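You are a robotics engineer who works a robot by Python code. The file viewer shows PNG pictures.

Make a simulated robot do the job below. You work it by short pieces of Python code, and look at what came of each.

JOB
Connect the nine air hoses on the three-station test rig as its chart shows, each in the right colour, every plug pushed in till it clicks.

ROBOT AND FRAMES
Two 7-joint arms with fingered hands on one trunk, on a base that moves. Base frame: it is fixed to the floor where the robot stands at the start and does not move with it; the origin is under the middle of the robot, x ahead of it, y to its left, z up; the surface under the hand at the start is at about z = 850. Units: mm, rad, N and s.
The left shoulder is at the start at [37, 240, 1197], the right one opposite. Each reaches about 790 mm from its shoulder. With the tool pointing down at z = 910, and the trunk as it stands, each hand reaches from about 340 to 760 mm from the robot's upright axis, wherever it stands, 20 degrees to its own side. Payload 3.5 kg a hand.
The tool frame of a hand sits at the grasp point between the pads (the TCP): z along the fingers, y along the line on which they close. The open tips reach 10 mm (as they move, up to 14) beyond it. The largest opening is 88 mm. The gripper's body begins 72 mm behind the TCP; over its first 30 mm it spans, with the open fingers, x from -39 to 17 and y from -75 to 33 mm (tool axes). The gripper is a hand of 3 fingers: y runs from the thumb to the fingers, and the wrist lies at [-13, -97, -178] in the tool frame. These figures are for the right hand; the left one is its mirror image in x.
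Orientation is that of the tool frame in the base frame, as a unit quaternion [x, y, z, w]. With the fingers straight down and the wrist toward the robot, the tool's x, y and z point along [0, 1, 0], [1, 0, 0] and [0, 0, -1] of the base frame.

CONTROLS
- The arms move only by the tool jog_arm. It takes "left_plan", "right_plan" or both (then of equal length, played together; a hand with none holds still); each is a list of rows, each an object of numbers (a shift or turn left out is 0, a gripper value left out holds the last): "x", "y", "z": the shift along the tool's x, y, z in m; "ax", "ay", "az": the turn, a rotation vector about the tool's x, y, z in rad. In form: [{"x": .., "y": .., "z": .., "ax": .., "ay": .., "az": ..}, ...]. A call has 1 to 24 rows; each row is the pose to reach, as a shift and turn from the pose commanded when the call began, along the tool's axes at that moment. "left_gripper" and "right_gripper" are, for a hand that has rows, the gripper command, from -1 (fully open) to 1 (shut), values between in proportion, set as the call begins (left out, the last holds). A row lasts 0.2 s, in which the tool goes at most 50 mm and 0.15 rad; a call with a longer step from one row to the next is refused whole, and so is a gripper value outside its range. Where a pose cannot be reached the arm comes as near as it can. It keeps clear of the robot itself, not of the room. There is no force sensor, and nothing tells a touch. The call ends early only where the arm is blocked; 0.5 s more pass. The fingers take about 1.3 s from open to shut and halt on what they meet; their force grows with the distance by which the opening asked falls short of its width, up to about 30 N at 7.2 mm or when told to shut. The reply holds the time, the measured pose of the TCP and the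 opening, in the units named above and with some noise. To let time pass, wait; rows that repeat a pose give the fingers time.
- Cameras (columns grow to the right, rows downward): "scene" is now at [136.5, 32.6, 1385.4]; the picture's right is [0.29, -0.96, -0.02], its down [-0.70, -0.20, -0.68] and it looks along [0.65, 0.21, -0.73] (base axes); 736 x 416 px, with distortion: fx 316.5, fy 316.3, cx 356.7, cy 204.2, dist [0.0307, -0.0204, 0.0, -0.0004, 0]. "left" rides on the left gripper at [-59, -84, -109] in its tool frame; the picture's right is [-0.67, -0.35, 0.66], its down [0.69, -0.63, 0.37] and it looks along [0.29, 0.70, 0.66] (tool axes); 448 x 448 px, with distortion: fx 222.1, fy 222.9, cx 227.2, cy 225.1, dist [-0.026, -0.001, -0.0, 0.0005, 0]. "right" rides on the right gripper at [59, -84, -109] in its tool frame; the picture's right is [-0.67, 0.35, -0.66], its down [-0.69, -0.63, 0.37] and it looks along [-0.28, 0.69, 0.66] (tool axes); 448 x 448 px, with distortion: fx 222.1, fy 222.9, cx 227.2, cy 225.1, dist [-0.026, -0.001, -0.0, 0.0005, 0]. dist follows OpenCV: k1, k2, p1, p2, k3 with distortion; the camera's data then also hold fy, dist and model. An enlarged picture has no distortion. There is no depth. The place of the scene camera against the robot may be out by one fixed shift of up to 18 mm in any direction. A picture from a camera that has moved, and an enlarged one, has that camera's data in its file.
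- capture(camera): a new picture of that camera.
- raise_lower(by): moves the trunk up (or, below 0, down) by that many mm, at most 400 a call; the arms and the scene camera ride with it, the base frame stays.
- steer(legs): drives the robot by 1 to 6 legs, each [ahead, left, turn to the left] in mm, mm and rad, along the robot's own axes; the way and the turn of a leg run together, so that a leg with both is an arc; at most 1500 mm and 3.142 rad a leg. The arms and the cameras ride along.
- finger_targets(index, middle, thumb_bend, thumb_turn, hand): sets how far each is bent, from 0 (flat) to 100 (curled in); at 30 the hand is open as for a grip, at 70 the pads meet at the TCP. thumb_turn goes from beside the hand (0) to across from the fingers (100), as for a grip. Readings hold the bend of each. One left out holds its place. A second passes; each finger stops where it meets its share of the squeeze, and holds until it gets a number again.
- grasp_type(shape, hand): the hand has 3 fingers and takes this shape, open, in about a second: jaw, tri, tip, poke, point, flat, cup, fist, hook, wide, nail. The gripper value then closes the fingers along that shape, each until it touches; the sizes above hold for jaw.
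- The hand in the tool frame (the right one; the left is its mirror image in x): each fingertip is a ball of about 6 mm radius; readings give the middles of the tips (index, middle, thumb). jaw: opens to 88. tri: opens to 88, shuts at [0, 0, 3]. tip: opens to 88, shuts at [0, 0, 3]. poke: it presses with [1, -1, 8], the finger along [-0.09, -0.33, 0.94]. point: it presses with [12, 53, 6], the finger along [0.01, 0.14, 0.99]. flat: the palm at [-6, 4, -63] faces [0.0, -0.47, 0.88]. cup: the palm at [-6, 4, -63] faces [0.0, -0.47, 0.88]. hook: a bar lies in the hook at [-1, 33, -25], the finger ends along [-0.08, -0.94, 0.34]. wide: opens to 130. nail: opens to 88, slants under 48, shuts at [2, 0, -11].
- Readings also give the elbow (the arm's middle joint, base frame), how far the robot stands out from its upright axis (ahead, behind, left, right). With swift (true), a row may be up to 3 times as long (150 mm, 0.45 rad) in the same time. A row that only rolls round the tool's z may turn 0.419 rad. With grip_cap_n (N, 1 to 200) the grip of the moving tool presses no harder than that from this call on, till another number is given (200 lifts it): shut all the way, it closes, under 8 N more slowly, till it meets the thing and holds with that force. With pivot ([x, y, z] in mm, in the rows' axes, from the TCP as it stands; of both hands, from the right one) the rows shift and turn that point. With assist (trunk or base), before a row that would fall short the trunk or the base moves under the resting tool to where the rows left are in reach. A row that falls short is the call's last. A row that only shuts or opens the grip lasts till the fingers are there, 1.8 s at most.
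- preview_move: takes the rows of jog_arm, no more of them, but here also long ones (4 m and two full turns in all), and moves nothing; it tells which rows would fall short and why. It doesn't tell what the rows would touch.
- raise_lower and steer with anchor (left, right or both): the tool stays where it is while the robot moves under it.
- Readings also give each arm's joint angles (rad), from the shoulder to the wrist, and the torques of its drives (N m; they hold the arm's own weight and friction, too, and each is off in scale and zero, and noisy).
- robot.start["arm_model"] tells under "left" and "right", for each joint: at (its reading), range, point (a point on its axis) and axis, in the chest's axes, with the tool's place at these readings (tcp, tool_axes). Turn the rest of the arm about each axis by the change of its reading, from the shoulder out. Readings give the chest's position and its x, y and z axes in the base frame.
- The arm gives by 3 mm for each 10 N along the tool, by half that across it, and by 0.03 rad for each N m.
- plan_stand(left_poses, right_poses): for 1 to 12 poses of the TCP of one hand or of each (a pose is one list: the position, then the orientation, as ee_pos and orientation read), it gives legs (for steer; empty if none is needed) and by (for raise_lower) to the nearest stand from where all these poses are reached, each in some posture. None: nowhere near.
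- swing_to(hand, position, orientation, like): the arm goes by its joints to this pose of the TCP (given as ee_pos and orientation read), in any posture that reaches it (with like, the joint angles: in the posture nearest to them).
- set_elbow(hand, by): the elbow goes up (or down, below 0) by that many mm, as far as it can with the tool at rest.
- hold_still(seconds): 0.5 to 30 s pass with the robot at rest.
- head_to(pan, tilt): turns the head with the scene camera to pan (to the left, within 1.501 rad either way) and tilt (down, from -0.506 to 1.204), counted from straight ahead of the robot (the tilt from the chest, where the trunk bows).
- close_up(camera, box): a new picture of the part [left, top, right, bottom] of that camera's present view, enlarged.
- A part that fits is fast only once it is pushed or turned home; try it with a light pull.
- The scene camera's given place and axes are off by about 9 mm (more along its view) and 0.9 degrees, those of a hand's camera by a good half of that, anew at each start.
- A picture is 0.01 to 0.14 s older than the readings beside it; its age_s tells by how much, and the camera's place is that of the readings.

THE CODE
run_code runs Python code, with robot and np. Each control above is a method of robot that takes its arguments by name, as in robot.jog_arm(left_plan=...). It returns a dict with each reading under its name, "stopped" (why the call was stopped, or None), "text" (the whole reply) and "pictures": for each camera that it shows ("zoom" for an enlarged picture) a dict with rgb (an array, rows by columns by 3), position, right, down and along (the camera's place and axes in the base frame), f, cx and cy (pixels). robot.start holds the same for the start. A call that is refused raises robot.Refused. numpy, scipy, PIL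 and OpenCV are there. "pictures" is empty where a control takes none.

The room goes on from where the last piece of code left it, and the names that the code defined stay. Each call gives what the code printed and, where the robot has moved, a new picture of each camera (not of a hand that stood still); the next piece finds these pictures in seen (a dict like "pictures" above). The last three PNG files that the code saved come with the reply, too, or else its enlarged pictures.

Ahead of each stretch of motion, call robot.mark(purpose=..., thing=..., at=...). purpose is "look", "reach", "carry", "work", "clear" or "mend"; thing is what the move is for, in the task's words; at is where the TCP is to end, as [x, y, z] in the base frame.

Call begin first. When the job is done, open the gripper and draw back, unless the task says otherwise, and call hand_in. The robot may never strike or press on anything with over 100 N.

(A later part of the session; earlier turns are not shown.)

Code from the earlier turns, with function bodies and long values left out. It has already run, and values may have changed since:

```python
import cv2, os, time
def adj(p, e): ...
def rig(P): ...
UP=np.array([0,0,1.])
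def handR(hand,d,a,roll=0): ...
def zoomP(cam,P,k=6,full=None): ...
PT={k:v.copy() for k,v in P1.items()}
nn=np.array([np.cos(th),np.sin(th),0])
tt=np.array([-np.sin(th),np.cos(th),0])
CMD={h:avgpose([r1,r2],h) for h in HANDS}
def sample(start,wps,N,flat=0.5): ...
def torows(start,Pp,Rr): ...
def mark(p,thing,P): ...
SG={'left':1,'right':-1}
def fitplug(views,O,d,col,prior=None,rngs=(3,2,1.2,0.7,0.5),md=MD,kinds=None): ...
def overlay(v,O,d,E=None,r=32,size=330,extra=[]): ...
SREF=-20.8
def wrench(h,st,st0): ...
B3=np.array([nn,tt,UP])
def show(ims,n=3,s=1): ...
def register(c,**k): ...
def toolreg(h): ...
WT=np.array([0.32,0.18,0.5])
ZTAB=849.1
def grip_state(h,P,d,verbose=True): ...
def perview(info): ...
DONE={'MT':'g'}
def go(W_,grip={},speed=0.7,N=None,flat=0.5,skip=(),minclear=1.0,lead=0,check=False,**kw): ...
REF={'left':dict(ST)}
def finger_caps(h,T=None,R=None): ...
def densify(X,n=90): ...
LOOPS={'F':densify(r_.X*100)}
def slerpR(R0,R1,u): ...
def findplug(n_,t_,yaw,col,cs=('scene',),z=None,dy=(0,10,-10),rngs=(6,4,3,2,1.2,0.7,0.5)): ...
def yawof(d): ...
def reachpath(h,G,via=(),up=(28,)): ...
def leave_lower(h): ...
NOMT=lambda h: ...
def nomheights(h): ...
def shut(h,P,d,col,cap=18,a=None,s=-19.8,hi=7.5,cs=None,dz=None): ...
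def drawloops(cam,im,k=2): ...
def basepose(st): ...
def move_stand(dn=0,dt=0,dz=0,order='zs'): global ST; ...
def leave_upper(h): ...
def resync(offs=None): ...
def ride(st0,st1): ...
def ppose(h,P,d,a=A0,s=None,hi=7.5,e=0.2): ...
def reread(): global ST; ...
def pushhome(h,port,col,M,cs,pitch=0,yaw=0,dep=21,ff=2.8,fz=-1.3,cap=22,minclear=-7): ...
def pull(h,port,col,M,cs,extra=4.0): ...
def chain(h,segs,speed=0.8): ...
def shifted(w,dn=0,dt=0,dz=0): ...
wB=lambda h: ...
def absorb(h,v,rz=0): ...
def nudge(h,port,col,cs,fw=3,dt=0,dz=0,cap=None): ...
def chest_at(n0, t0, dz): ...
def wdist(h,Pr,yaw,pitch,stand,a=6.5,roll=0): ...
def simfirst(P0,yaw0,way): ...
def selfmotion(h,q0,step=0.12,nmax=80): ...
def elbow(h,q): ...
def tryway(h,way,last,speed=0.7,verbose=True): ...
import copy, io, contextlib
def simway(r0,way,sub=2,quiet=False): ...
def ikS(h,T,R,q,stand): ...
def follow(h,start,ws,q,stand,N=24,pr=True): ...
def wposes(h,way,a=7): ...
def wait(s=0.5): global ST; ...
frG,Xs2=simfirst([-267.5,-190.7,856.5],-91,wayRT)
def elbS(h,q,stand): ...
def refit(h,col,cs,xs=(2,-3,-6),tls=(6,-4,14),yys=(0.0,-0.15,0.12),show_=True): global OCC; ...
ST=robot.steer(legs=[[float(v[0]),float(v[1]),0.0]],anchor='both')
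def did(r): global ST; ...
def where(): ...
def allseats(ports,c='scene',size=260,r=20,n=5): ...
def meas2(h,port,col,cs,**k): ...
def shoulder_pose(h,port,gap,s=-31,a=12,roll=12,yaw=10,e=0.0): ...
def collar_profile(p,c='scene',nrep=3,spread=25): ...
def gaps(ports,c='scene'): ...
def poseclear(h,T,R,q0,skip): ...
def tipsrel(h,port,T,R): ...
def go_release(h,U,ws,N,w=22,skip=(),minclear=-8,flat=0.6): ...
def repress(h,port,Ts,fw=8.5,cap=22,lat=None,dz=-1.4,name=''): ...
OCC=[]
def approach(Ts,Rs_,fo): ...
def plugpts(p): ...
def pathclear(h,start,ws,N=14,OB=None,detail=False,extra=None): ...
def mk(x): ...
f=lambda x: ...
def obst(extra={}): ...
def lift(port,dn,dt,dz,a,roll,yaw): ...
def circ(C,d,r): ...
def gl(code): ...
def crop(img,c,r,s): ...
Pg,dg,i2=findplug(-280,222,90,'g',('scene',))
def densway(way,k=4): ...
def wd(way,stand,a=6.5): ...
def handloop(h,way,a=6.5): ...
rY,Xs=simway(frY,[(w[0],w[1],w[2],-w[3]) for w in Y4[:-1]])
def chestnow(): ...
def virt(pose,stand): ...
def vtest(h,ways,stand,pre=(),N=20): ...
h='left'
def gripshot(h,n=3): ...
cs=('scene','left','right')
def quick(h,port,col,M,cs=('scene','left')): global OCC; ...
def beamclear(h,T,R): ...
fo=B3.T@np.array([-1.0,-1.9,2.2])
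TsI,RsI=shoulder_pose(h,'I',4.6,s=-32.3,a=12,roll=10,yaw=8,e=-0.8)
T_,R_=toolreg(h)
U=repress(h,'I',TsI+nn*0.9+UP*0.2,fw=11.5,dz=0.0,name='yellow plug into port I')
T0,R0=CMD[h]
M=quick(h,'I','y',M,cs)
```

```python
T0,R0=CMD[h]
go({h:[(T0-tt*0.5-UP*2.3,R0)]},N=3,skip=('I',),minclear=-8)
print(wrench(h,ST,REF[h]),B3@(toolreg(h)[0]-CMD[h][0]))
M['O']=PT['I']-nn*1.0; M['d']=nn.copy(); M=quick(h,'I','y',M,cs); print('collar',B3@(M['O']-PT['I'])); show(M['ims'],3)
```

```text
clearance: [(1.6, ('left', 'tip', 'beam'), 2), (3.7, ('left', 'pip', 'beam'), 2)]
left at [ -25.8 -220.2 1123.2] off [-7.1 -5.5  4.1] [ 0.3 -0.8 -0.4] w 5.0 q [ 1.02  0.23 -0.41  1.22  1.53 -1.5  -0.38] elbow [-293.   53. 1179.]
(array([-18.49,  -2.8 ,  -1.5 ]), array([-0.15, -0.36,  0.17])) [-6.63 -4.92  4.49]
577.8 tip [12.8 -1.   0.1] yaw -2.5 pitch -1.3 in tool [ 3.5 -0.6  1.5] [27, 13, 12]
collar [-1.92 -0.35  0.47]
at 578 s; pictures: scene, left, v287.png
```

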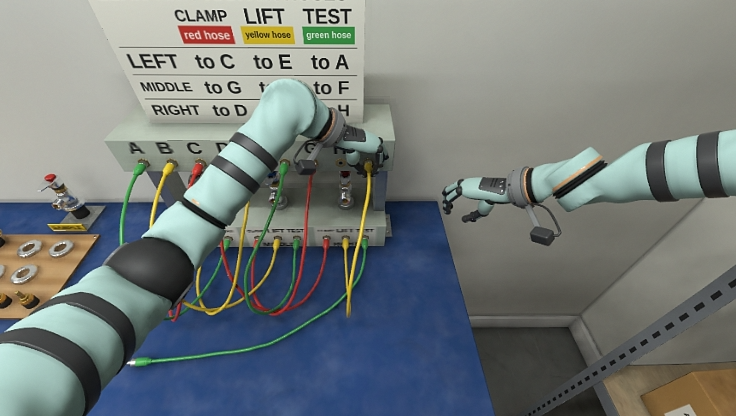

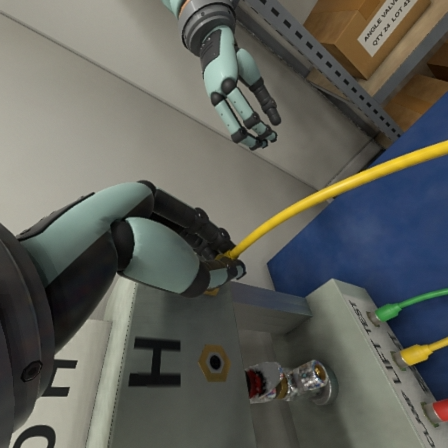

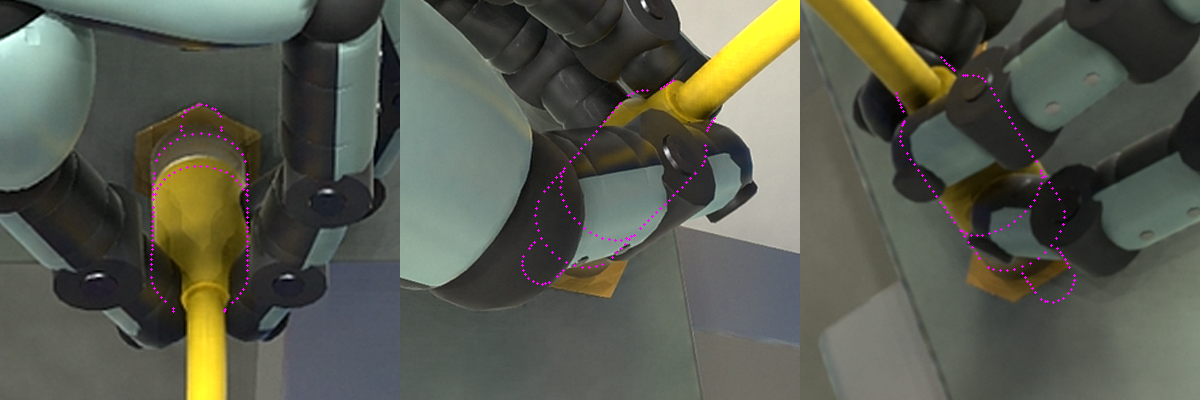

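```python
gaps(['I'])
T0,R0=CMD[h]
go({h:[(T0-nn*7.6-tt*3.2+UP*1.6,R0)]},N=3,skip=('I',),minclear=-8)
print(wrench(h,ST,REF[h]),B3@(toolreg(h)[0]-CMD[h][0]))
gaps(['I'])
```

```text
{'I': (-1.0, -0.75)}
   clearance: [(4.0, ('left', 'tip', 'beam'), 1), (6.0, ('left', 'pip', 'beam'), 1)]
left at [ -27.7 -219.7 1121.6] off [-1.4 -1.8  0.9] [ 0.3 -0.9 -0. ] w 4.8 q [ 1.01  0.24 -0.42  1.26  1.52 -1.51 -0.35] elbow [-297.   52. 1178.]
(array([-5.01, -0.01, -1.41]), array([-0.05,  0.03, -0.1 ])) [-0.71 -2.17  1.26]
{'I': (-1.2, -1.0)}
at 579 s; pictures: scene, v288.png, v289.png
```

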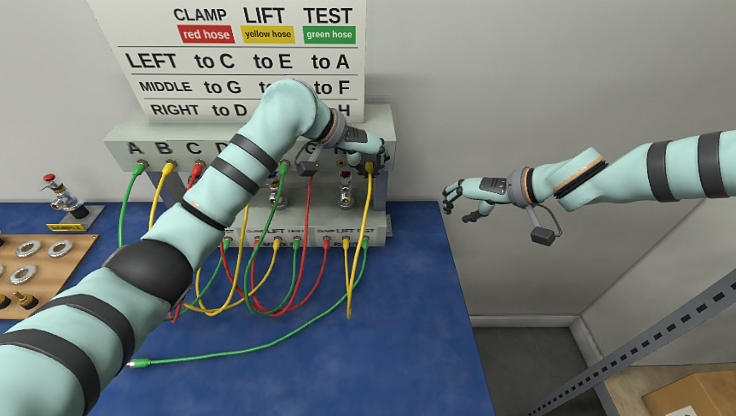

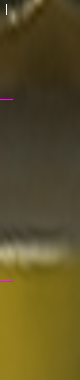

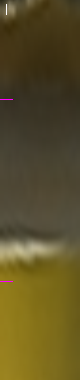

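```python
T0,R0=CMD[h]; REF2=dict(ST)
go({h:[(T0-nn*2.0,R0)]},N=2,skip=('I',),minclear=-8)
print(wrench(h,ST,REF2),B3@(toolreg(h)[0]-CMD[h][0]))
gaps(['I'])
DONE['I']='y'
rI=copy.deepcopy(rY); 
LOOPS['I']=densify(rI.X*100)
ims=[]
for c in ('scene','right'):
    e=register(c,nmax=6,verbose=False); v=adj(seen[c],e); im=cv2.resize(seen[c]['rgb'],None,fx=2,fy=2); drawloops(v,im); ims.append(im)
print(LOOPS['I'][::8].round(0).tolist())
show(ims[:1],1); show(ims[1:],1)
```

```text
clearance: [(10.2, ('left', 'tip', 'beam'), 1)]
left at [ -27.1 -220.6 1122.6] off [ 1.2 -2.7  1.9] [ 0.3 -0.8  0.2] w 4.8 q [ 1.01  0.24 -0.42  1.27  1.52 -1.51 -0.34] elbow [-296.   56. 1176.]
(array([4.87, 1.46, 0.71]), array([-0.11, -0.02, -0.06])) [ 0.4  -3.06  1.74]
{'I': (-0.8, -0.5)}
[[-36.0, -170.0, 885.0], [-87.0, -175.0, 879.0], [-139.0, -181.0, 872.0], [-189.0, -180.0, 882.0], [-225.0, -173.0, 918.0], [-231.0, -168.0, 969.0], [-211.0, -173.0, 1016.0], [-177.0, -185.0, 1054.0], [-137.0, -200.0, 1084.0], [-93.0, -213.0, 1107.0], [-43.0, -219.0, 1119.0], [-6.0, -220.0, 1120.0]]
at 579 s; pictures: scene, v290.png, v291.png, v292.png
```

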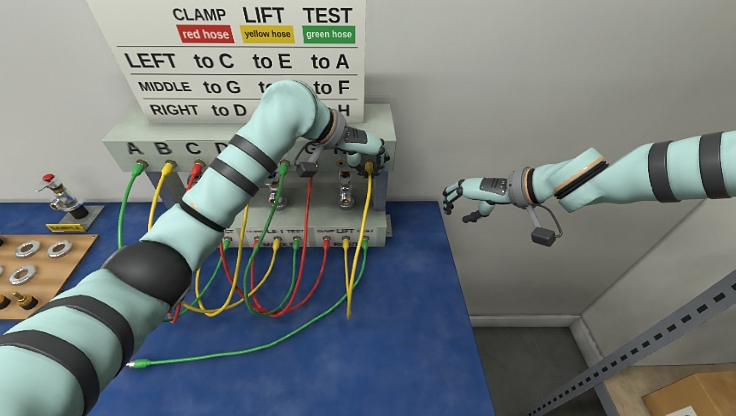

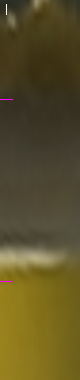

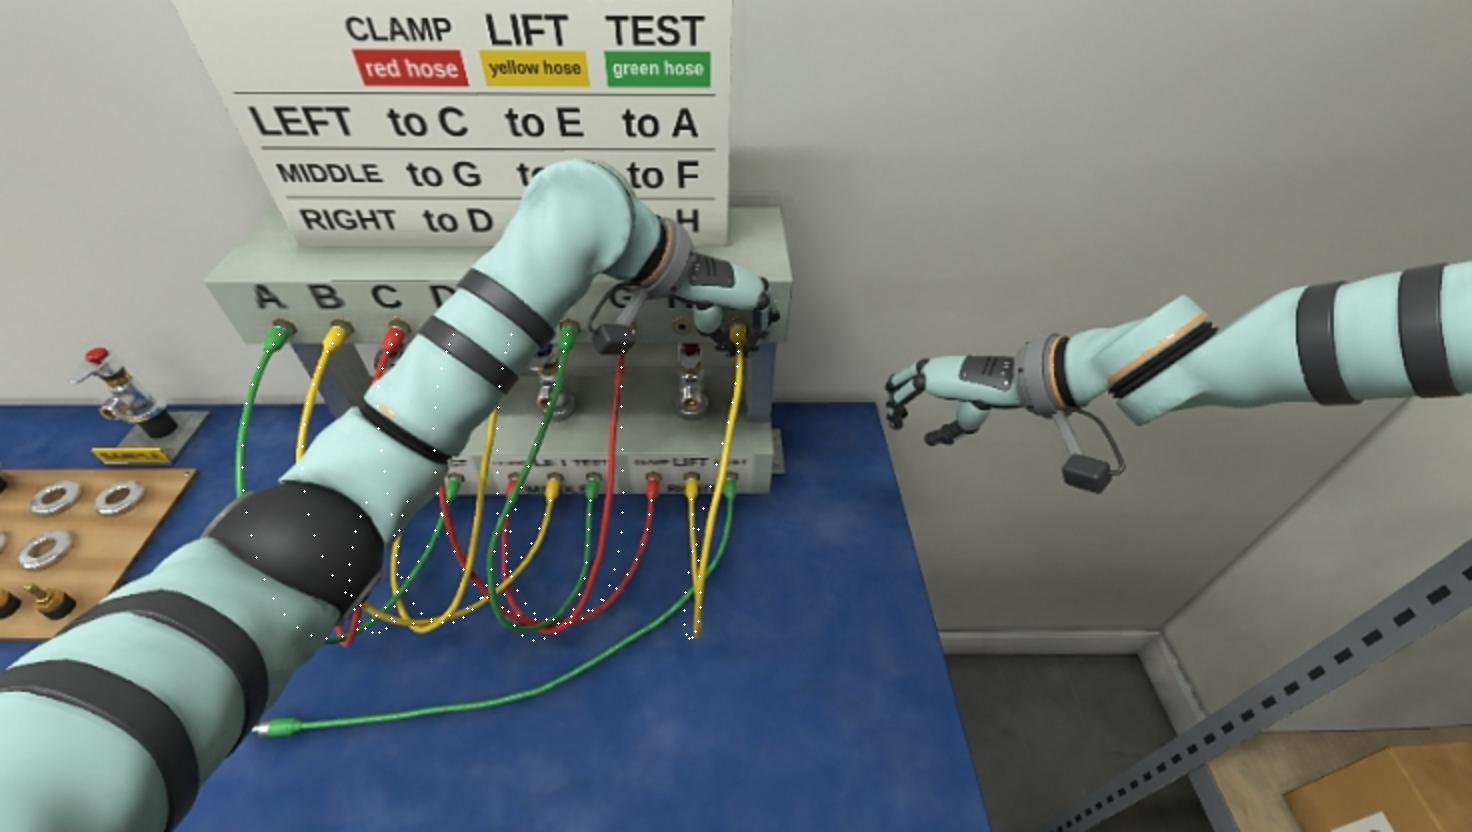

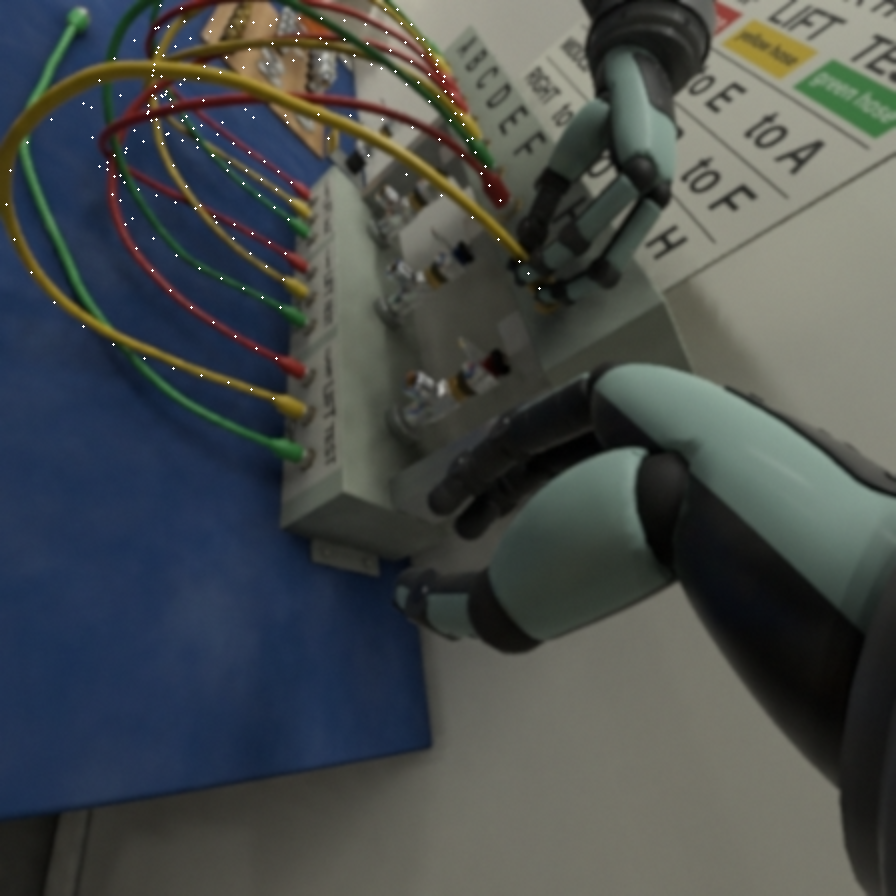

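```python
T0,R0=CMD[h]; U=T0+nn*1.8
fo=B3.T@np.array([-0.8,-2.2,1.3])
TsG,RsG=shoulder_pose(h,'G',0.3,s=-32,a=12,roll=10,yaw=8)
ws=[(U+UP*25-nn*7,R0),(U+UP*33-nn*10+tt*40,R0),(TsG-fo+UP*30-nn*8,RsG)]
OB=obst({'g3':densify(frG.X*100,200)})
print(pathclear(h,(U+fo,R0),[(T+fo,R) for T,R in ws],24,OB,True))
print(poseclear(h,TsG,RsG,np.array(ST['left_joint angles']),('G',))[0][:5])
mark('clear','yellow plug in port I',ws[-1][0])
go_release(h,U,ws,7,w=21,skip=('I',),minclear=-3)
def seat3(port,cs,show_=True):
    global OCC
    col=DONE[port]; P=PT[port]; reg={c:register(c,near=P,nmax=4,verbose=False) for c in cs}; out=[]
    OCC=finger_caps('left')+finger_caps('right')
    for rep in range(2):
        vs=[adj(zoomP(c,P-nn*14,k=6 if np.linalg.norm(P-seen[c]['position'])>200 else 4),reg[c]) for c in cs]
        O,d,info=fitplug(vs,P.copy(),nn.copy(),col,rngs=(1.5,1.0,0.7,0.5),prior=lambda O,d:np.r_[(d-nn)/0.06,(B3@(O-P))[1:]/0.6]); out.append(np.r_[B3@(O-P),yawof(d),np.degrees(np.arcsin(d[2]))])
    OCC=[]; print(port,'collar',np.mean(out,0).round(2),perview(info),'/',info['n'])
    return [overlay(v,O,d,r=26,size=330)*1.3 for v in vs]
ims=seat3('G',('scene','left','right'))+seat3('I',('scene','left','right'))
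show(ims,3)
```

```text
[(2.2, ('tip', 'plugI'), 0), (11.8, ('tip', 'beam'), 0), (17.8, ('tip', 'plugG'), 20), (18.9, ('thumbip', 'plugI'), 0), (31.2, ('thumbip', 'plugG'), 18), (36.4, ('pip', 'plugI'), 0), (37.4, ('thumbip', 'plugF'), 23), (48.0, ('thumbbase', 'plugI'), 0)]
[(np.float64(10.7), 'plugF', 'thumbip'), (np.float64(13.0), 'beam', 'tip'), (np.float64(18.3), 'loopF', 'thumbip'), (np.float64(49.5), 'loopG', 'thumbbase'), (np.float64(57.9), 'plugE', 'thumbbase')]
left at [ -37.1 -109.5 1152.8] off [ 0.2 -1.8 -0.3] [ 0.2 -0.7  0.3] w 22.5 q [ 0.92  0.47 -0.31  1.45  1.76 -1.69 -0.31] elbow [-309.  132. 1178.]
G collar [0.1  0.13 0.08 0.14 0.76] [53, 33, 48] / 234
I collar [ 0.29  0.17  0.48 -0.11 -0.44] [73, 88, 61] / 263
at 582 s; pictures: scene, left, v293.png
```

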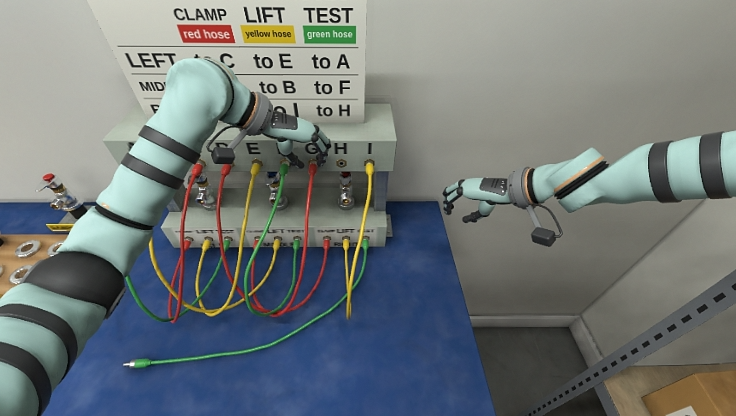

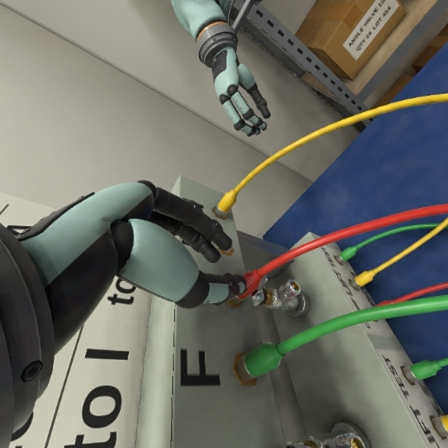

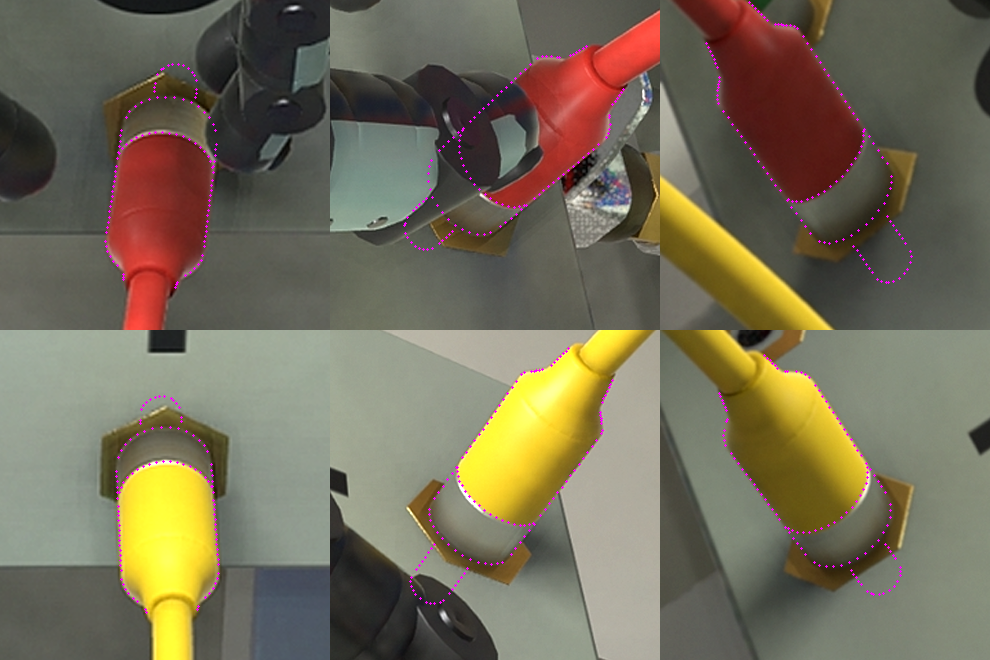

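```python
seat3('F',('scene','left','right'))
fo=toolreg(h)[0]-CMD[h][0]; print(B3@fo)
TsG,RsG=shoulder_pose(h,'G',0.2,s=-32,a=12,roll=10,yaw=8,e=-0.3)
mark('reach','red plug in port G',TsG)
go({h:[(TsG-fo+UP*12-nn*3,RsG),(TsG-fo-UP*0.8,RsG)]},N=4,skip=('G',),minclear=-3)
T_,R_=toolreg(h); print('tcp err',B3@(T_-TsG), tipsrel(h,'G',T_,R_))
ims=seat3('G',('scene','left','right')); T_,R_=toolreg(h); print('tcp err',B3@(T_-TsG)); grip_state(h,PT['G']+nn*SREF,nn); show(ims,3)
```

```text
F collar [0.09 0.07 0.05 0.04 0.39] [46, 70, 40] / 232
[ 0.03 -2.33  1.02]
   clearance: [(8.0, ('left', 'thumbip', 'plugF'), 4)]
   loops: [(15.3, ('left', 'thumbip', 'F'), 4)]
left at [ -30.1 -109.3 1124.7] off [-0.1 -1.8  2.4] [ 0.2 -0.6  0.1] w 22.5 q [ 0.89  0.44 -0.31  1.4   1.71 -1.64 -0.4 ] elbow [-313.  128. 1165.]
tcp err [-1.    1.31 -1.32] [[-33.7  -9.7  -1. ]
 [-19.6  -7.1   2.7]
 [-32.   12.4  -2.2]]
G collar [ 0.36 -0.01  0.16 -0.18  1.15] [46, 25, 12] / 171
tcp err [-0.62 -0.2   0.01]
   in tool [8.7 0.7 5.5] [0.96 0.14 0.24] | s [-33.3 -19.7 -32.5] side [ 18.   15.7 -16.5] above [-0.6  3.1  0.1] e=0.4 heights [273.6 277.1 269.5]
at 583 s; pictures: scene, left, v294.png
```

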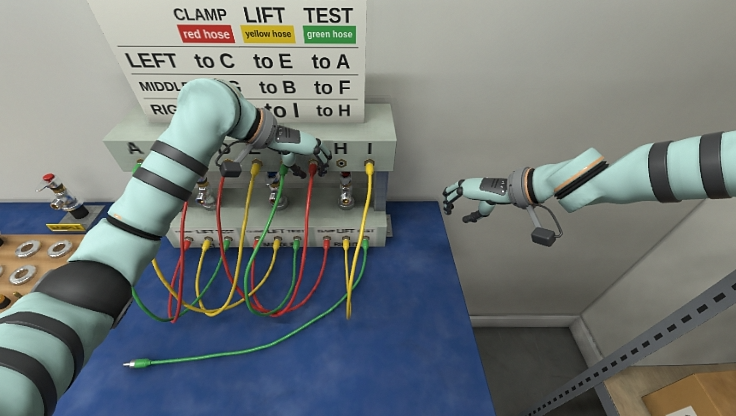

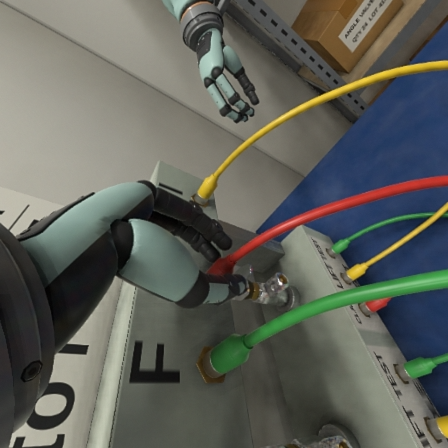

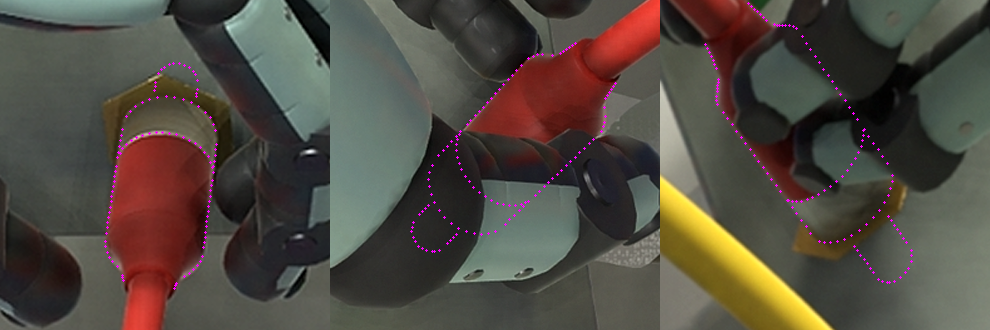

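```python
U=repress(h,'G',TsG+nn*0.4,fw=8.5,dz=-1.8,name='red plug in port G')
TsD,RsD=shoulder_pose(h,'D',0.5,s=-32,a=12,roll=10,yaw=8,e=-0.3)
print(poseclear(h,TsD,RsD,np.array(ST['left_joint angles']),('D',))[0][:5])
ws=[(U+UP*26-nn*6,RsG),(U+UP*34-nn*9+tt*35,RsG),(TsD-fo+UP*34-nn*9-tt*30,RsD),(TsD-fo+UP*30-nn*8,RsD)]
print(pathclear(h,(U+fo,CMD[h][1]),[(T+fo,R) for T,R in ws],24,OB,True))
```

```text
left at [ -28.1 -109.5 1123.6] off [-7.6 -4.5  3.4] [ 0.4 -0.7 -0.3] w 8.1 q [ 0.91  0.43 -0.31  1.34  1.72 -1.63 -0.44] elbow [-309.  123. 1171.]
(array([-22.68,  -1.65,  -3.27]), array([-0.18, -0.67,  0.4 ])) [-7.03 -4.83  2.36]
   in tool [6.1 0.8 3.3] [0.96 0.13 0.24] | s [-29.6 -16.5 -30.5] side [ 7.8 11.6 -7.4] above [-1.6  1.5 -1.4] e=-1.0 heights [271.3 274.8 269.3]
[(np.float64(10.6), 'plugC', 'thumbip'), (np.float64(13.2), 'beam', 'tip'), (np.float64(17.4), 'loopC', 'thumbip'), (np.float64(25.4), 'plugE', 'pip'), (np.float64(32.5), 'loopE', 'tip')]
[(3.8, ('tip', 'plugG'), 0), (13.6, ('tip', 'beam'), 0), (18.1, ('thumbip', 'plugF'), 0), (19.6, ('tip', 'plugD'), 22), (20.0, ('tip', 'plugF'), 7), (21.2, ('tip', 'plugE'), 14), (34.4, ('thumbip', 'plugE'), 12), (34.7, ('thumbip', 'plugD'), 19)]
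at 585 s; pictures: scene, right, left
```

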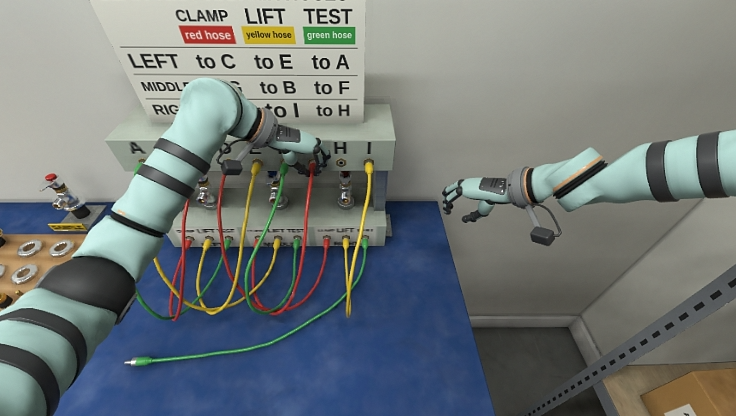

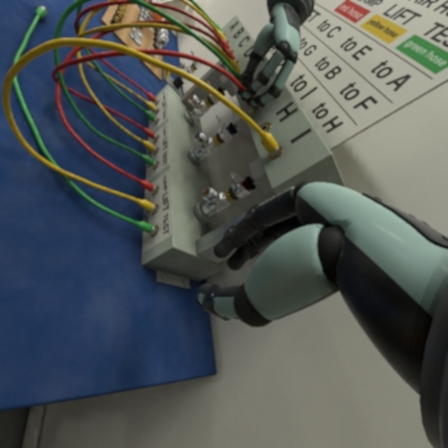

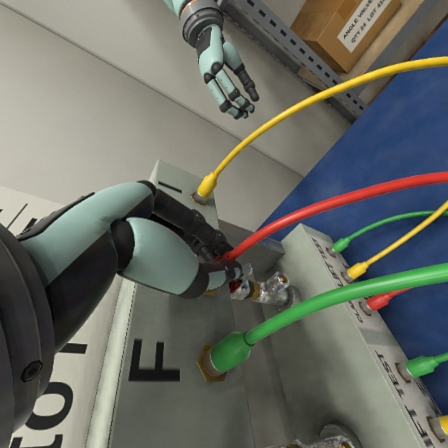

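```python
U=U+nn*0.6
mark('reach','red plug in port D',TsD)
go_release(h,U,ws,8,w=21,skip=('G',),minclear=-3)
ims=[]
for p in ('G','F','E','D','C'):
    try: ims+=seat3(p,('scene','left','right'))
    except Exception as e_: print(p,e_)
show(ims[6:],3)
```

```text
left at [ -40.4   56.4 1154.5] off [-2.1 -1.1  1.4] [ 0.2 -0.7  0.2] w 21.4 q [ 0.82  0.73 -0.13  1.36  2.07 -1.86 -0.51] elbow [-346.  209. 1193.]
G collar [ 0.32  0.07  0.22 -0.37 -0.11] [61, 89, 77] / 299
F collar [0.13 0.1  0.12 0.36 0.6 ] [55, 75, 40] / 280
E collar [0.08 0.09 0.14 1.29 1.46] [68, 64, 29] / 228
D collar [-0.01  0.24  0.17 -0.26  1.5 ] [45, 41, 22] / 181
C collar [-0.03 -0.01 -0.15  0.14  1.17] [26, 70, 27] / 206
at 588 s; pictures: scene, left, v295.png
```

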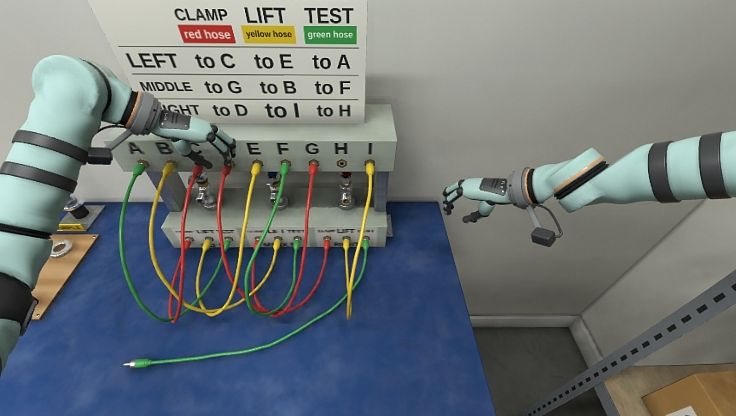

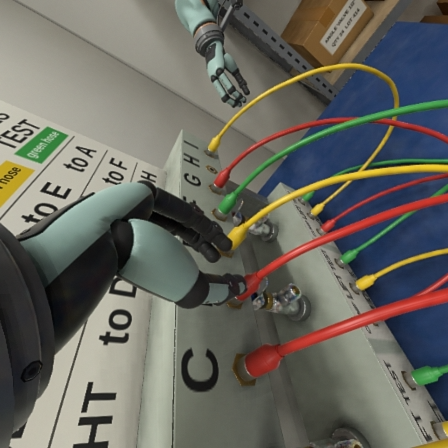

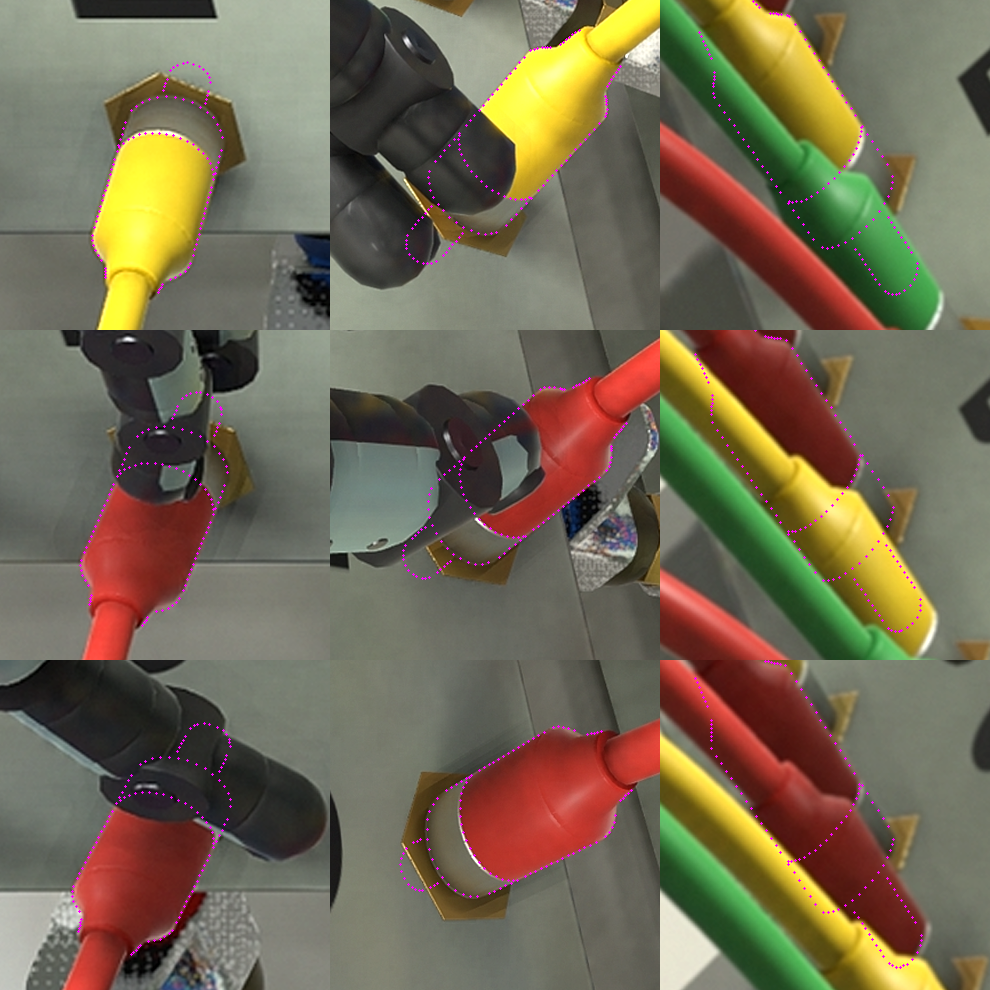

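```python
fo=toolreg(h)[0]-CMD[h][0]; print(B3@fo)
TsD,RsD=shoulder_pose(h,'D',0.3,s=-32,a=12,roll=10,yaw=8,e=-0.6)
go({h:[(TsD-fo+UP*12-nn*3,RsD),(TsD-fo-UP*0.5,RsD)]},N=4,skip=('D',),minclear=-3)
register('left',near=PT['D'],nmax=5,verbose=False)
T_,R_=toolreg(h); print('tcp err',B3@(T_-TsD), tipsrel(h,'D',T_,R_)); L,_,_=grip_state(h,PT['D']+nn*SREF,nn)
assert np.abs(B3@(T_-TsD)).max()<3.5
U=repress(h,'D',TsD+nn*0.2,fw=8.0,dz=-1.8,name='red plug in port D')
TsC,RsC=shoulder_pose(h,'C',0.3,s=-32,a=12,roll=10,yaw=8,e=-0.6)
print(poseclear(h,TsC,RsC,np.array(ST['left_joint angles']),('C',))[0][:5])
ws=[(U+UP*25-nn*5,RsD),(U+UP*31-nn*7+tt*26,RsD),(TsC-fo+UP*24-nn*5,RsC),(TsC-fo-UP*0.5,RsC)]
print(pathclear(h,(U+fo,CMD[h][1]),[(T+fo,R) for T,R in ws],24,OB,True))
```

```text
[-1.88 -2.3   2.59]
   clearance: [(7.8, ('left', 'thumbip', 'plugC'), 4), (11.1, ('left', 'tip', 'beam'), 4)]
   loops: [(13.8, ('left', 'thumbip', 'C'), 4)]
left at [ -28.1   54.1 1123.3] off [ 0.1 -3.4  2.6] [ 0.2 -0.6  0. ] w 21.4 q [ 0.8   0.68 -0.12  1.28  2.01 -1.83 -0.61] elbow [-342.  201. 1179.]
tcp err [ 0.99 -0.32 -0.73] [[-31.8 -11.3  -0.7]
 [-17.8  -8.7   3. ]
 [-30.1  10.7  -2. ]]
   in tool [7.5 0.6 4.1] [0.96 0.14 0.24] | s [-30.9 -17.2 -31. ] side [ 17.   16.1 -17.2] above [-1.8  2.2 -1.1] e=-0.7 heights [272.4 276.2 268.3]
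left at [ -28.1   54.7 1123.3] off [-7.1 -5.5  3.9] [ 0.1 -0.6 -0.2] w 6.8 q [ 0.82  0.67 -0.13  1.23  2.01 -1.83 -0.64] elbow [-339.  195. 1182.]
(array([-17.52,  -6.2 ,  -1.32]), array([ 0.09, -0.04, -0.1 ])) [-7.81 -5.15  3.56]
   in tool [7.2 0.7 3.9] [0.96 0.13 0.24] | s [-31.2 -18.1 -31.4] side [ 7.4 11.7 -7. ] above [-1.5  1.8 -0.6] e=-0.4 heights [271.4 275.2 270.2]
[(np.float64(10.6), 'plugB', 'thumbip'), (np.float64(13.0), 'beam', 'tip'), (np.float64(17.3), 'loopB', 'thumbip'), (np.float64(25.2), 'plugD', 'pip'), (np.float64(31.9), 'loopD', 'tip')]
[(1.4, ('tip', 'plugC'), 23), (3.2, ('tip', 'plugD'), 0), (13.0, ('tip', 'beam'), 23), (14.5, ('thumbip', 'plugB'), 23), (17.0, ('thumbip', 'plugC'), 0), (30.1, ('pip', 'plugD'), 23), (32.7, ('thumbbase', 'plugB'), 23), (34.7, ('pip', 'plugE'), 0)]
at 592 s; pictures: scene, right, left, 7090_zoom.png, 7091_zoom.png, 7092_zoom.png
```

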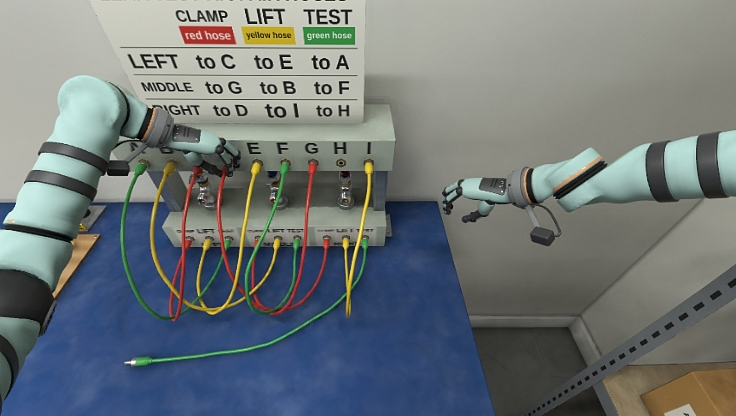

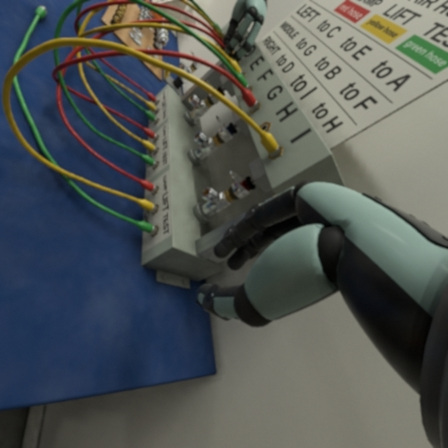

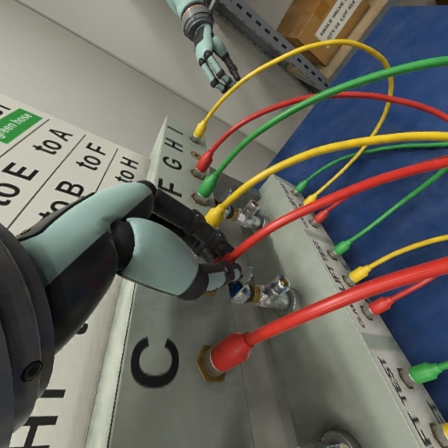

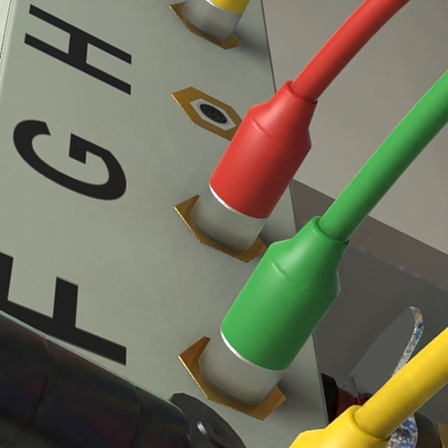

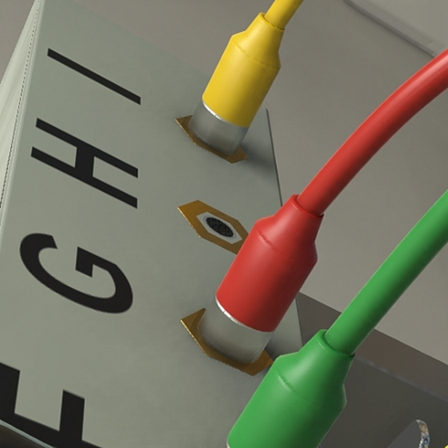

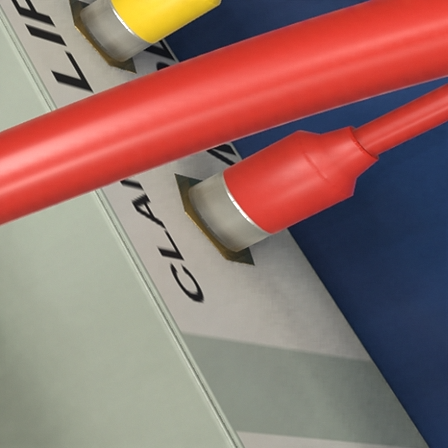

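```python
UC=U+tt*55
ws=[(U+UP*25-nn*5,RsD),(U+UP*31-nn*7+tt*26,RsD),(UC+UP*24-nn*5,RsC),(UC,RsC)]
mark('reach','red plug in port C',TsC)
go_release(h,U+nn*0.6,ws,8,w=21,skip=('D','C'),minclear=-3)
ims=seat3('D',('scene','left','right'))
register('left',near=PT['C'],nmax=5,verbose=False)
T_,R_=toolreg(h); print('tcp err',B3@(T_-TsC), tipsrel(h,'C',T_,R_)); L,_,_=grip_state(h,PT['C']+nn*SREF,nn)
assert np.abs(B3@(T_-TsC)).max()<3.5
U=repress(h,'C',TsC+nn*0.2,fw=8.3,dz=-1.8,lat=2.0,name='red plug in port C')
ims+=seat3('B',('scene','left'))
Pg2,dg2,i2=findplug(*rig(Pg)[:2],yawof(dg),'g',('scene',))
show(ims+i2,3)
```

```text
clearance: [(7.5, ('left', 'thumbip', 'plugB'), 8), (11.9, ('left', 'tip', 'beam'), 8)]
   loops: [(13.7, ('left', 'thumbip', 'B'), 8)]
left at [ -29.3  110.6 1123.1] off [-0.3 -2.1  1.9] [ 0.2 -0.5  0. ] w 21.8 q [ 0.8   0.76 -0.09  1.16  2.1  -1.89 -0.71] elbow [-347.  218. 1192.]
D collar [0.31 0.25 0.31 0.18 0.32] [66, 30, 38] / 218
tcp err [ 0.46  0.35 -0.32] [[-32.4 -10.7  -0.3]
 [-18.3  -8.    3.4]
 [-30.6  11.4  -1.6]]
   in tool [7.8 1.2 4.7] [0.96 0.14 0.24] | s [-30.6 -17.9 -32.3] side [ 18.   15.9 -17.1] above [-0.7  2.   0.2] e=0.2 heights [273.7 276.  269.5]
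left at [ -27.6  109.7 1123.3] off [-6.6 -4.7  3.9] [ 0.2 -0.6 -0.2] w 7.3 q [ 0.83  0.74 -0.1   1.1   2.09 -1.9  -0.74] elbow [-344.  210. 1194.]
(array([-22.42,  -2.56,  -2.93]), array([-0.09, -0.81,  0.56])) [-7.   -3.62  3.21]
   in tool [6.4 1.4 3.5] [0.96 0.13 0.24] | s [-30.4 -16.5 -30.7] side [ 5.8 10.7 -7.3] above [-2.7  2.2 -0.7] e=-0.8 heights [269.9 275.4 270. ]
B collar [-0.01  0.06  0.22  0.74  0.86] [32, 79] / 125
plug at [-278.13  214.88  856.27] yaw 93.6 pitch 0.5 inl [104] / 121
at 597 s; pictures: scene, left, v296.png
```

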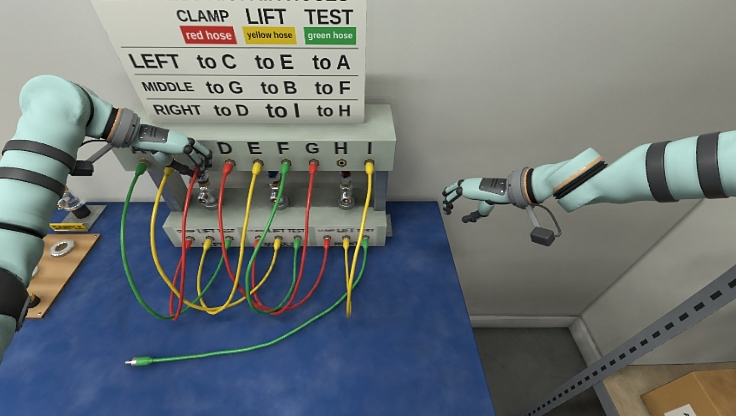

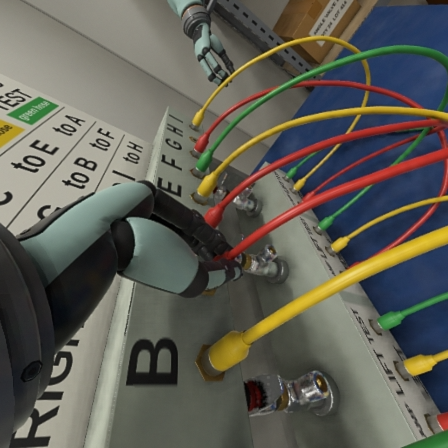

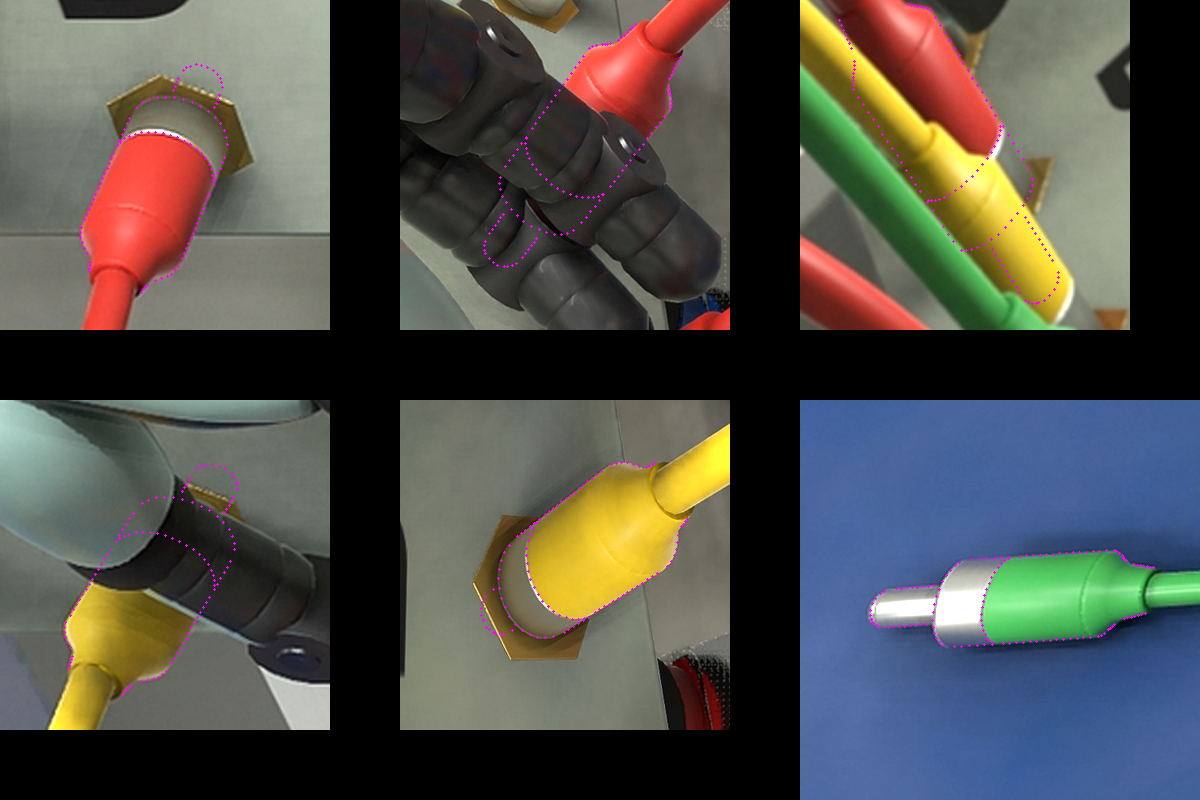

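```python
Pg=(Pg+Pg2)/2; dg=dg2
for k in 'ACB': print(k,LOOPS[k][22:56:4].round(0).tolist())
R=handR(h,dg,np.radians(6),-SG[h]*np.radians(1)); tp=NOMT(h)@R.T
T=Pg+dg*(-17.6-SREF)-WT@tp; T=T+UP*(7.2-((T+tp)[:,2]-ZTAB).min()); G=(T,R); print(rig(T))
OB=obst()
print('at pick',pathclear(h,(G[0]+UP*12,G[1]),[G],4,OB,True)[:4])
wsr=[(U+fo+UP*26-nn*8,RsC)]+wposes(h,[([-120,135,1160],20,3,8),([-240,185,1105],48,3,3),([-305,212,1000],78,0,0),([-306,217,925],92,0,0)],a=7)+[(G[0]+UP*26-nn*9,G[1]),(G[0]+UP*14,G[1])]
print(pathclear(h,(U+fo,CMD[h][1]),wsr,48,OB,True))
Ps,Rs,c=sample((U+fo,CMD[h][1]),wsr,21,0.6); print(c,robot.preview_move(left_plan=torows(CMD[h],Ps,Rs))['text'][:200])
G4=[(rig(Pg),yawof(dg),0,0),([-287,203,884],89,4,0),([-293,160,930],77,7,-2),([-278,95,995],59,11,-6),([-222,0,1088],35,17,-7),([-155,-95,1145],14,21,-2),([-110,-146,1154],3,19,5),([-82,-162,1140],0,16,8),([-47,-165,1118],0,10,10),([-21,-165,1121],0,0,10)]
print(handloop(h,G4),wd(G4,(-594.7,-194.3,115)))
rG,Xs=simway(frG,[(w[0],w[1],w[2],-w[3]) for w in G4])
```

```text
A [[-174.0, 153.0, 881.0], [-196.0, 159.0, 893.0], [-214.0, 165.0, 910.0], [-226.0, 170.0, 933.0], [-231.0, 175.0, 958.0], [-228.0, 180.0, 983.0], [-220.0, 185.0, 1007.0], [-207.0, 190.0, 1029.0], [-190.0, 195.0, 1048.0]]
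C [[-170.0, 184.0, 871.0], [-188.0, 167.0, 877.0], [-201.0, 148.0, 890.0], [-208.0, 131.0, 907.0], [-209.0, 115.0, 928.0], [-205.0, 104.0, 951.0], [-197.0, 96.0, 974.0], [-185.0, 93.0, 997.0], [-172.0, 92.0, 1019.0]]
B [[-166.0, 53.0, 886.0], [-184.0, 69.0, 895.0], [-200.0, 84.0, 910.0], [-210.0, 98.0, 928.0], [-215.0, 112.0, 950.0], [-215.0, 123.0, 973.0], [-209.0, 133.0, 996.0], [-199.0, 142.0, 1018.0], [-185.0, 148.0, 1039.0]]
[-277.63  218.25  860.39]
at pick [(2.1, ('tip', 'table'), 3), (24.6, ('knuckle', 'loopA'), 0), (35.5, ('palm', 'loopA'), 0), (40.0, ('pip', 'loopA'), 0)]
[(6.7, ('tip', 'plugC'), 0), (16.1, ('tip', 'table'), 47), (16.5, ('tip', 'beam'), 0), (22.5, ('thumbip', 'plugB'), 0), (23.4, ('knuckle', 'loopA'), 47), (32.5, ('tip', 'loopC'), 3), (34.9, ('palm', 'loopA'), 47), (36.3, ('pip', 'loopA'), 41)]
12.150644212026059 every row is in reach
left fingertips at the last pose, as now bent (base frame): [[294.0, 334.0, 871.0], [292.0, 349.0, 874.0], [281.0, 329.0, 872.0]]
[17, 6, 20, 42, 41, 49, 38, 17, 17] [380, 348, 300, 260, 272, 343, 413, 457, 509, 562]
[-283.  209.  870.] [91.  2.  0.] load [1.7 3.2 0. ] F 114.0 {'F': 46, 'D': 52, 'B': 86, 'G': 53, 'A': 79, 'C': 80, 'E': 81, 'I': 5}
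[-287.  203.  884.] [89.  4.  0.] load [2.  4.1 0.1] F 124.0 {'F': 51, 'D': 56, 'B': 90, 'G': 57, 'A': 77, 'C': 83, 'E': 87, 'I': 5}
[-290.  182.  907.] [83.  6.  1.] load [1.9 5.8 0.3] F 134.0 {'F': 66, 'D': 74, 'B': 93, 'G': 72, 'A': 70, 'C': 87, 'E': 99, 'I': 8}
[-293.  160.  930.] [77.  7.  2.] load [2.2 7.1 0.5] F 141.0 {'F': 78, 'D': 86, 'B': 89, 'G': 84, 'A': 60, 'C': 90, 'E': 108, 'I': 11}
[-286.  128.  962.] [68.  9.  4.] load [2.1 8.6 1. ] F 148.0 {'F': 88, 'D': 96, 'B': 67, 'G': 97, 'A': 55, 'C': 83, 'E': 112, 'I': 16}
[-278.   95.  995.] [59. 11.  6.] load [ 2.5 10.   1.5] F 156.0 {'F': 89, 'D': 96, 'B': 59, 'G': 104, 'A': 79, 'C': 76, 'E': 114, 'I': 20}
[-250.   48. 1042.] [47. 14.  6.] load [ 2.  11.4  2.4] F 165.0 {'F': 73, 'D': 79, 'B': 90, 'G': 104, 'A': 129, 'C': 75, 'E': 96, 'I': 25}
[-222.    0. 1088.] [35. 17.  7.] load [ 1.7 12.6  3.4] F 179.0 {'F': 62, 'D': 88, 'B': 148, 'G': 96, 'A': 189, 'C': 109, 'E': 78, 'I': 27}
[-188.  -48. 1116.] [24. 19.  4.] load [ 0.2 12.2  4.4] F 180.0 {'F': 54, 'D': 96, 'B': 203, 'G': 92, 'A': 246, 'C': 152, 'E': 79, 'I': 29}
[-155.  -95. 1145.] [14. 21.  2.] load [-1.  11.5  5.3] F 181.0 {'F': 75, 'D': 96, 'B': 218, 'G': 71, 'A': 304, 'C': 204, 'E': 112, 'I': 25}
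[-132. -120. 1150.] [ 8. 20. -2.] load [-1.8 11.   5.8] F 179.0 {'F': 87, 'D': 96, 'B': 218, 'G': 59, 'A': 313, 'C': 230, 'E': 131, 'I': 23}
[-110. -146. 1154.] [ 3. 19. -5.] load [-2.3 10.2  6.3] F 188.0 {'F': 106, 'D': 96, 'B': 218, 'G': 63, 'A': 319, 'C': 240, 'E': 154, 'I': 19}
[ -96. -154. 1147.] [ 2. 18. -6.] load [-2.9 10.2  6.5] F 179.0 {'F': 108, 'D': 96, 'B': 218, 'G': 59, 'A': 318, 'C': 239, 'E': 156, 'I': 18}
[ -82. -162. 1140.] [ 0. 16. -8.] load [-3.5 10.1  6.5] F 178.0 {'F': 112, 'D': 96, 'B': 218, 'G': 56, 'A': 315, 'C': 237, 'E': 154, 'I': 17}
[ -64. -164. 1129.] [ 0. 13. -9.] load [-4.4 10.5  6.1] F 177.0 {'F': 110, 'D': 96, 'B': 212, 'G': 42, 'A': 307, 'C': 230, 'E': 146, 'I': 17}
[ -47. -165. 1118.] [  0.  10. -10.] load [-5.1 10.9  5.9] F 178.0 {'F': 110, 'D': 96, 'B': 201, 'G': 30, 'A': 298, 'C': 224, 'E': 139, 'I': 18}
[ -34. -165. 1120.] [  0.   5. -10.] load [-5.  11.8  5.9] F 179.0 {'F': 110, 'D': 96, 'B': 199, 'G': 26, 'A': 297, 'C': 222, 'E': 136, 'I': 12}
[ -21. -165. 1121.] [  0.   0. -10.] load [-4.8 12.6  6. ] F 200.0 {'F': 108, 'D': 96, 'B': 198, 'G': 24, 'A': 297, 'C': 220, 'E': 134, 'I': 5}
at 597 s; pictures: scene
```

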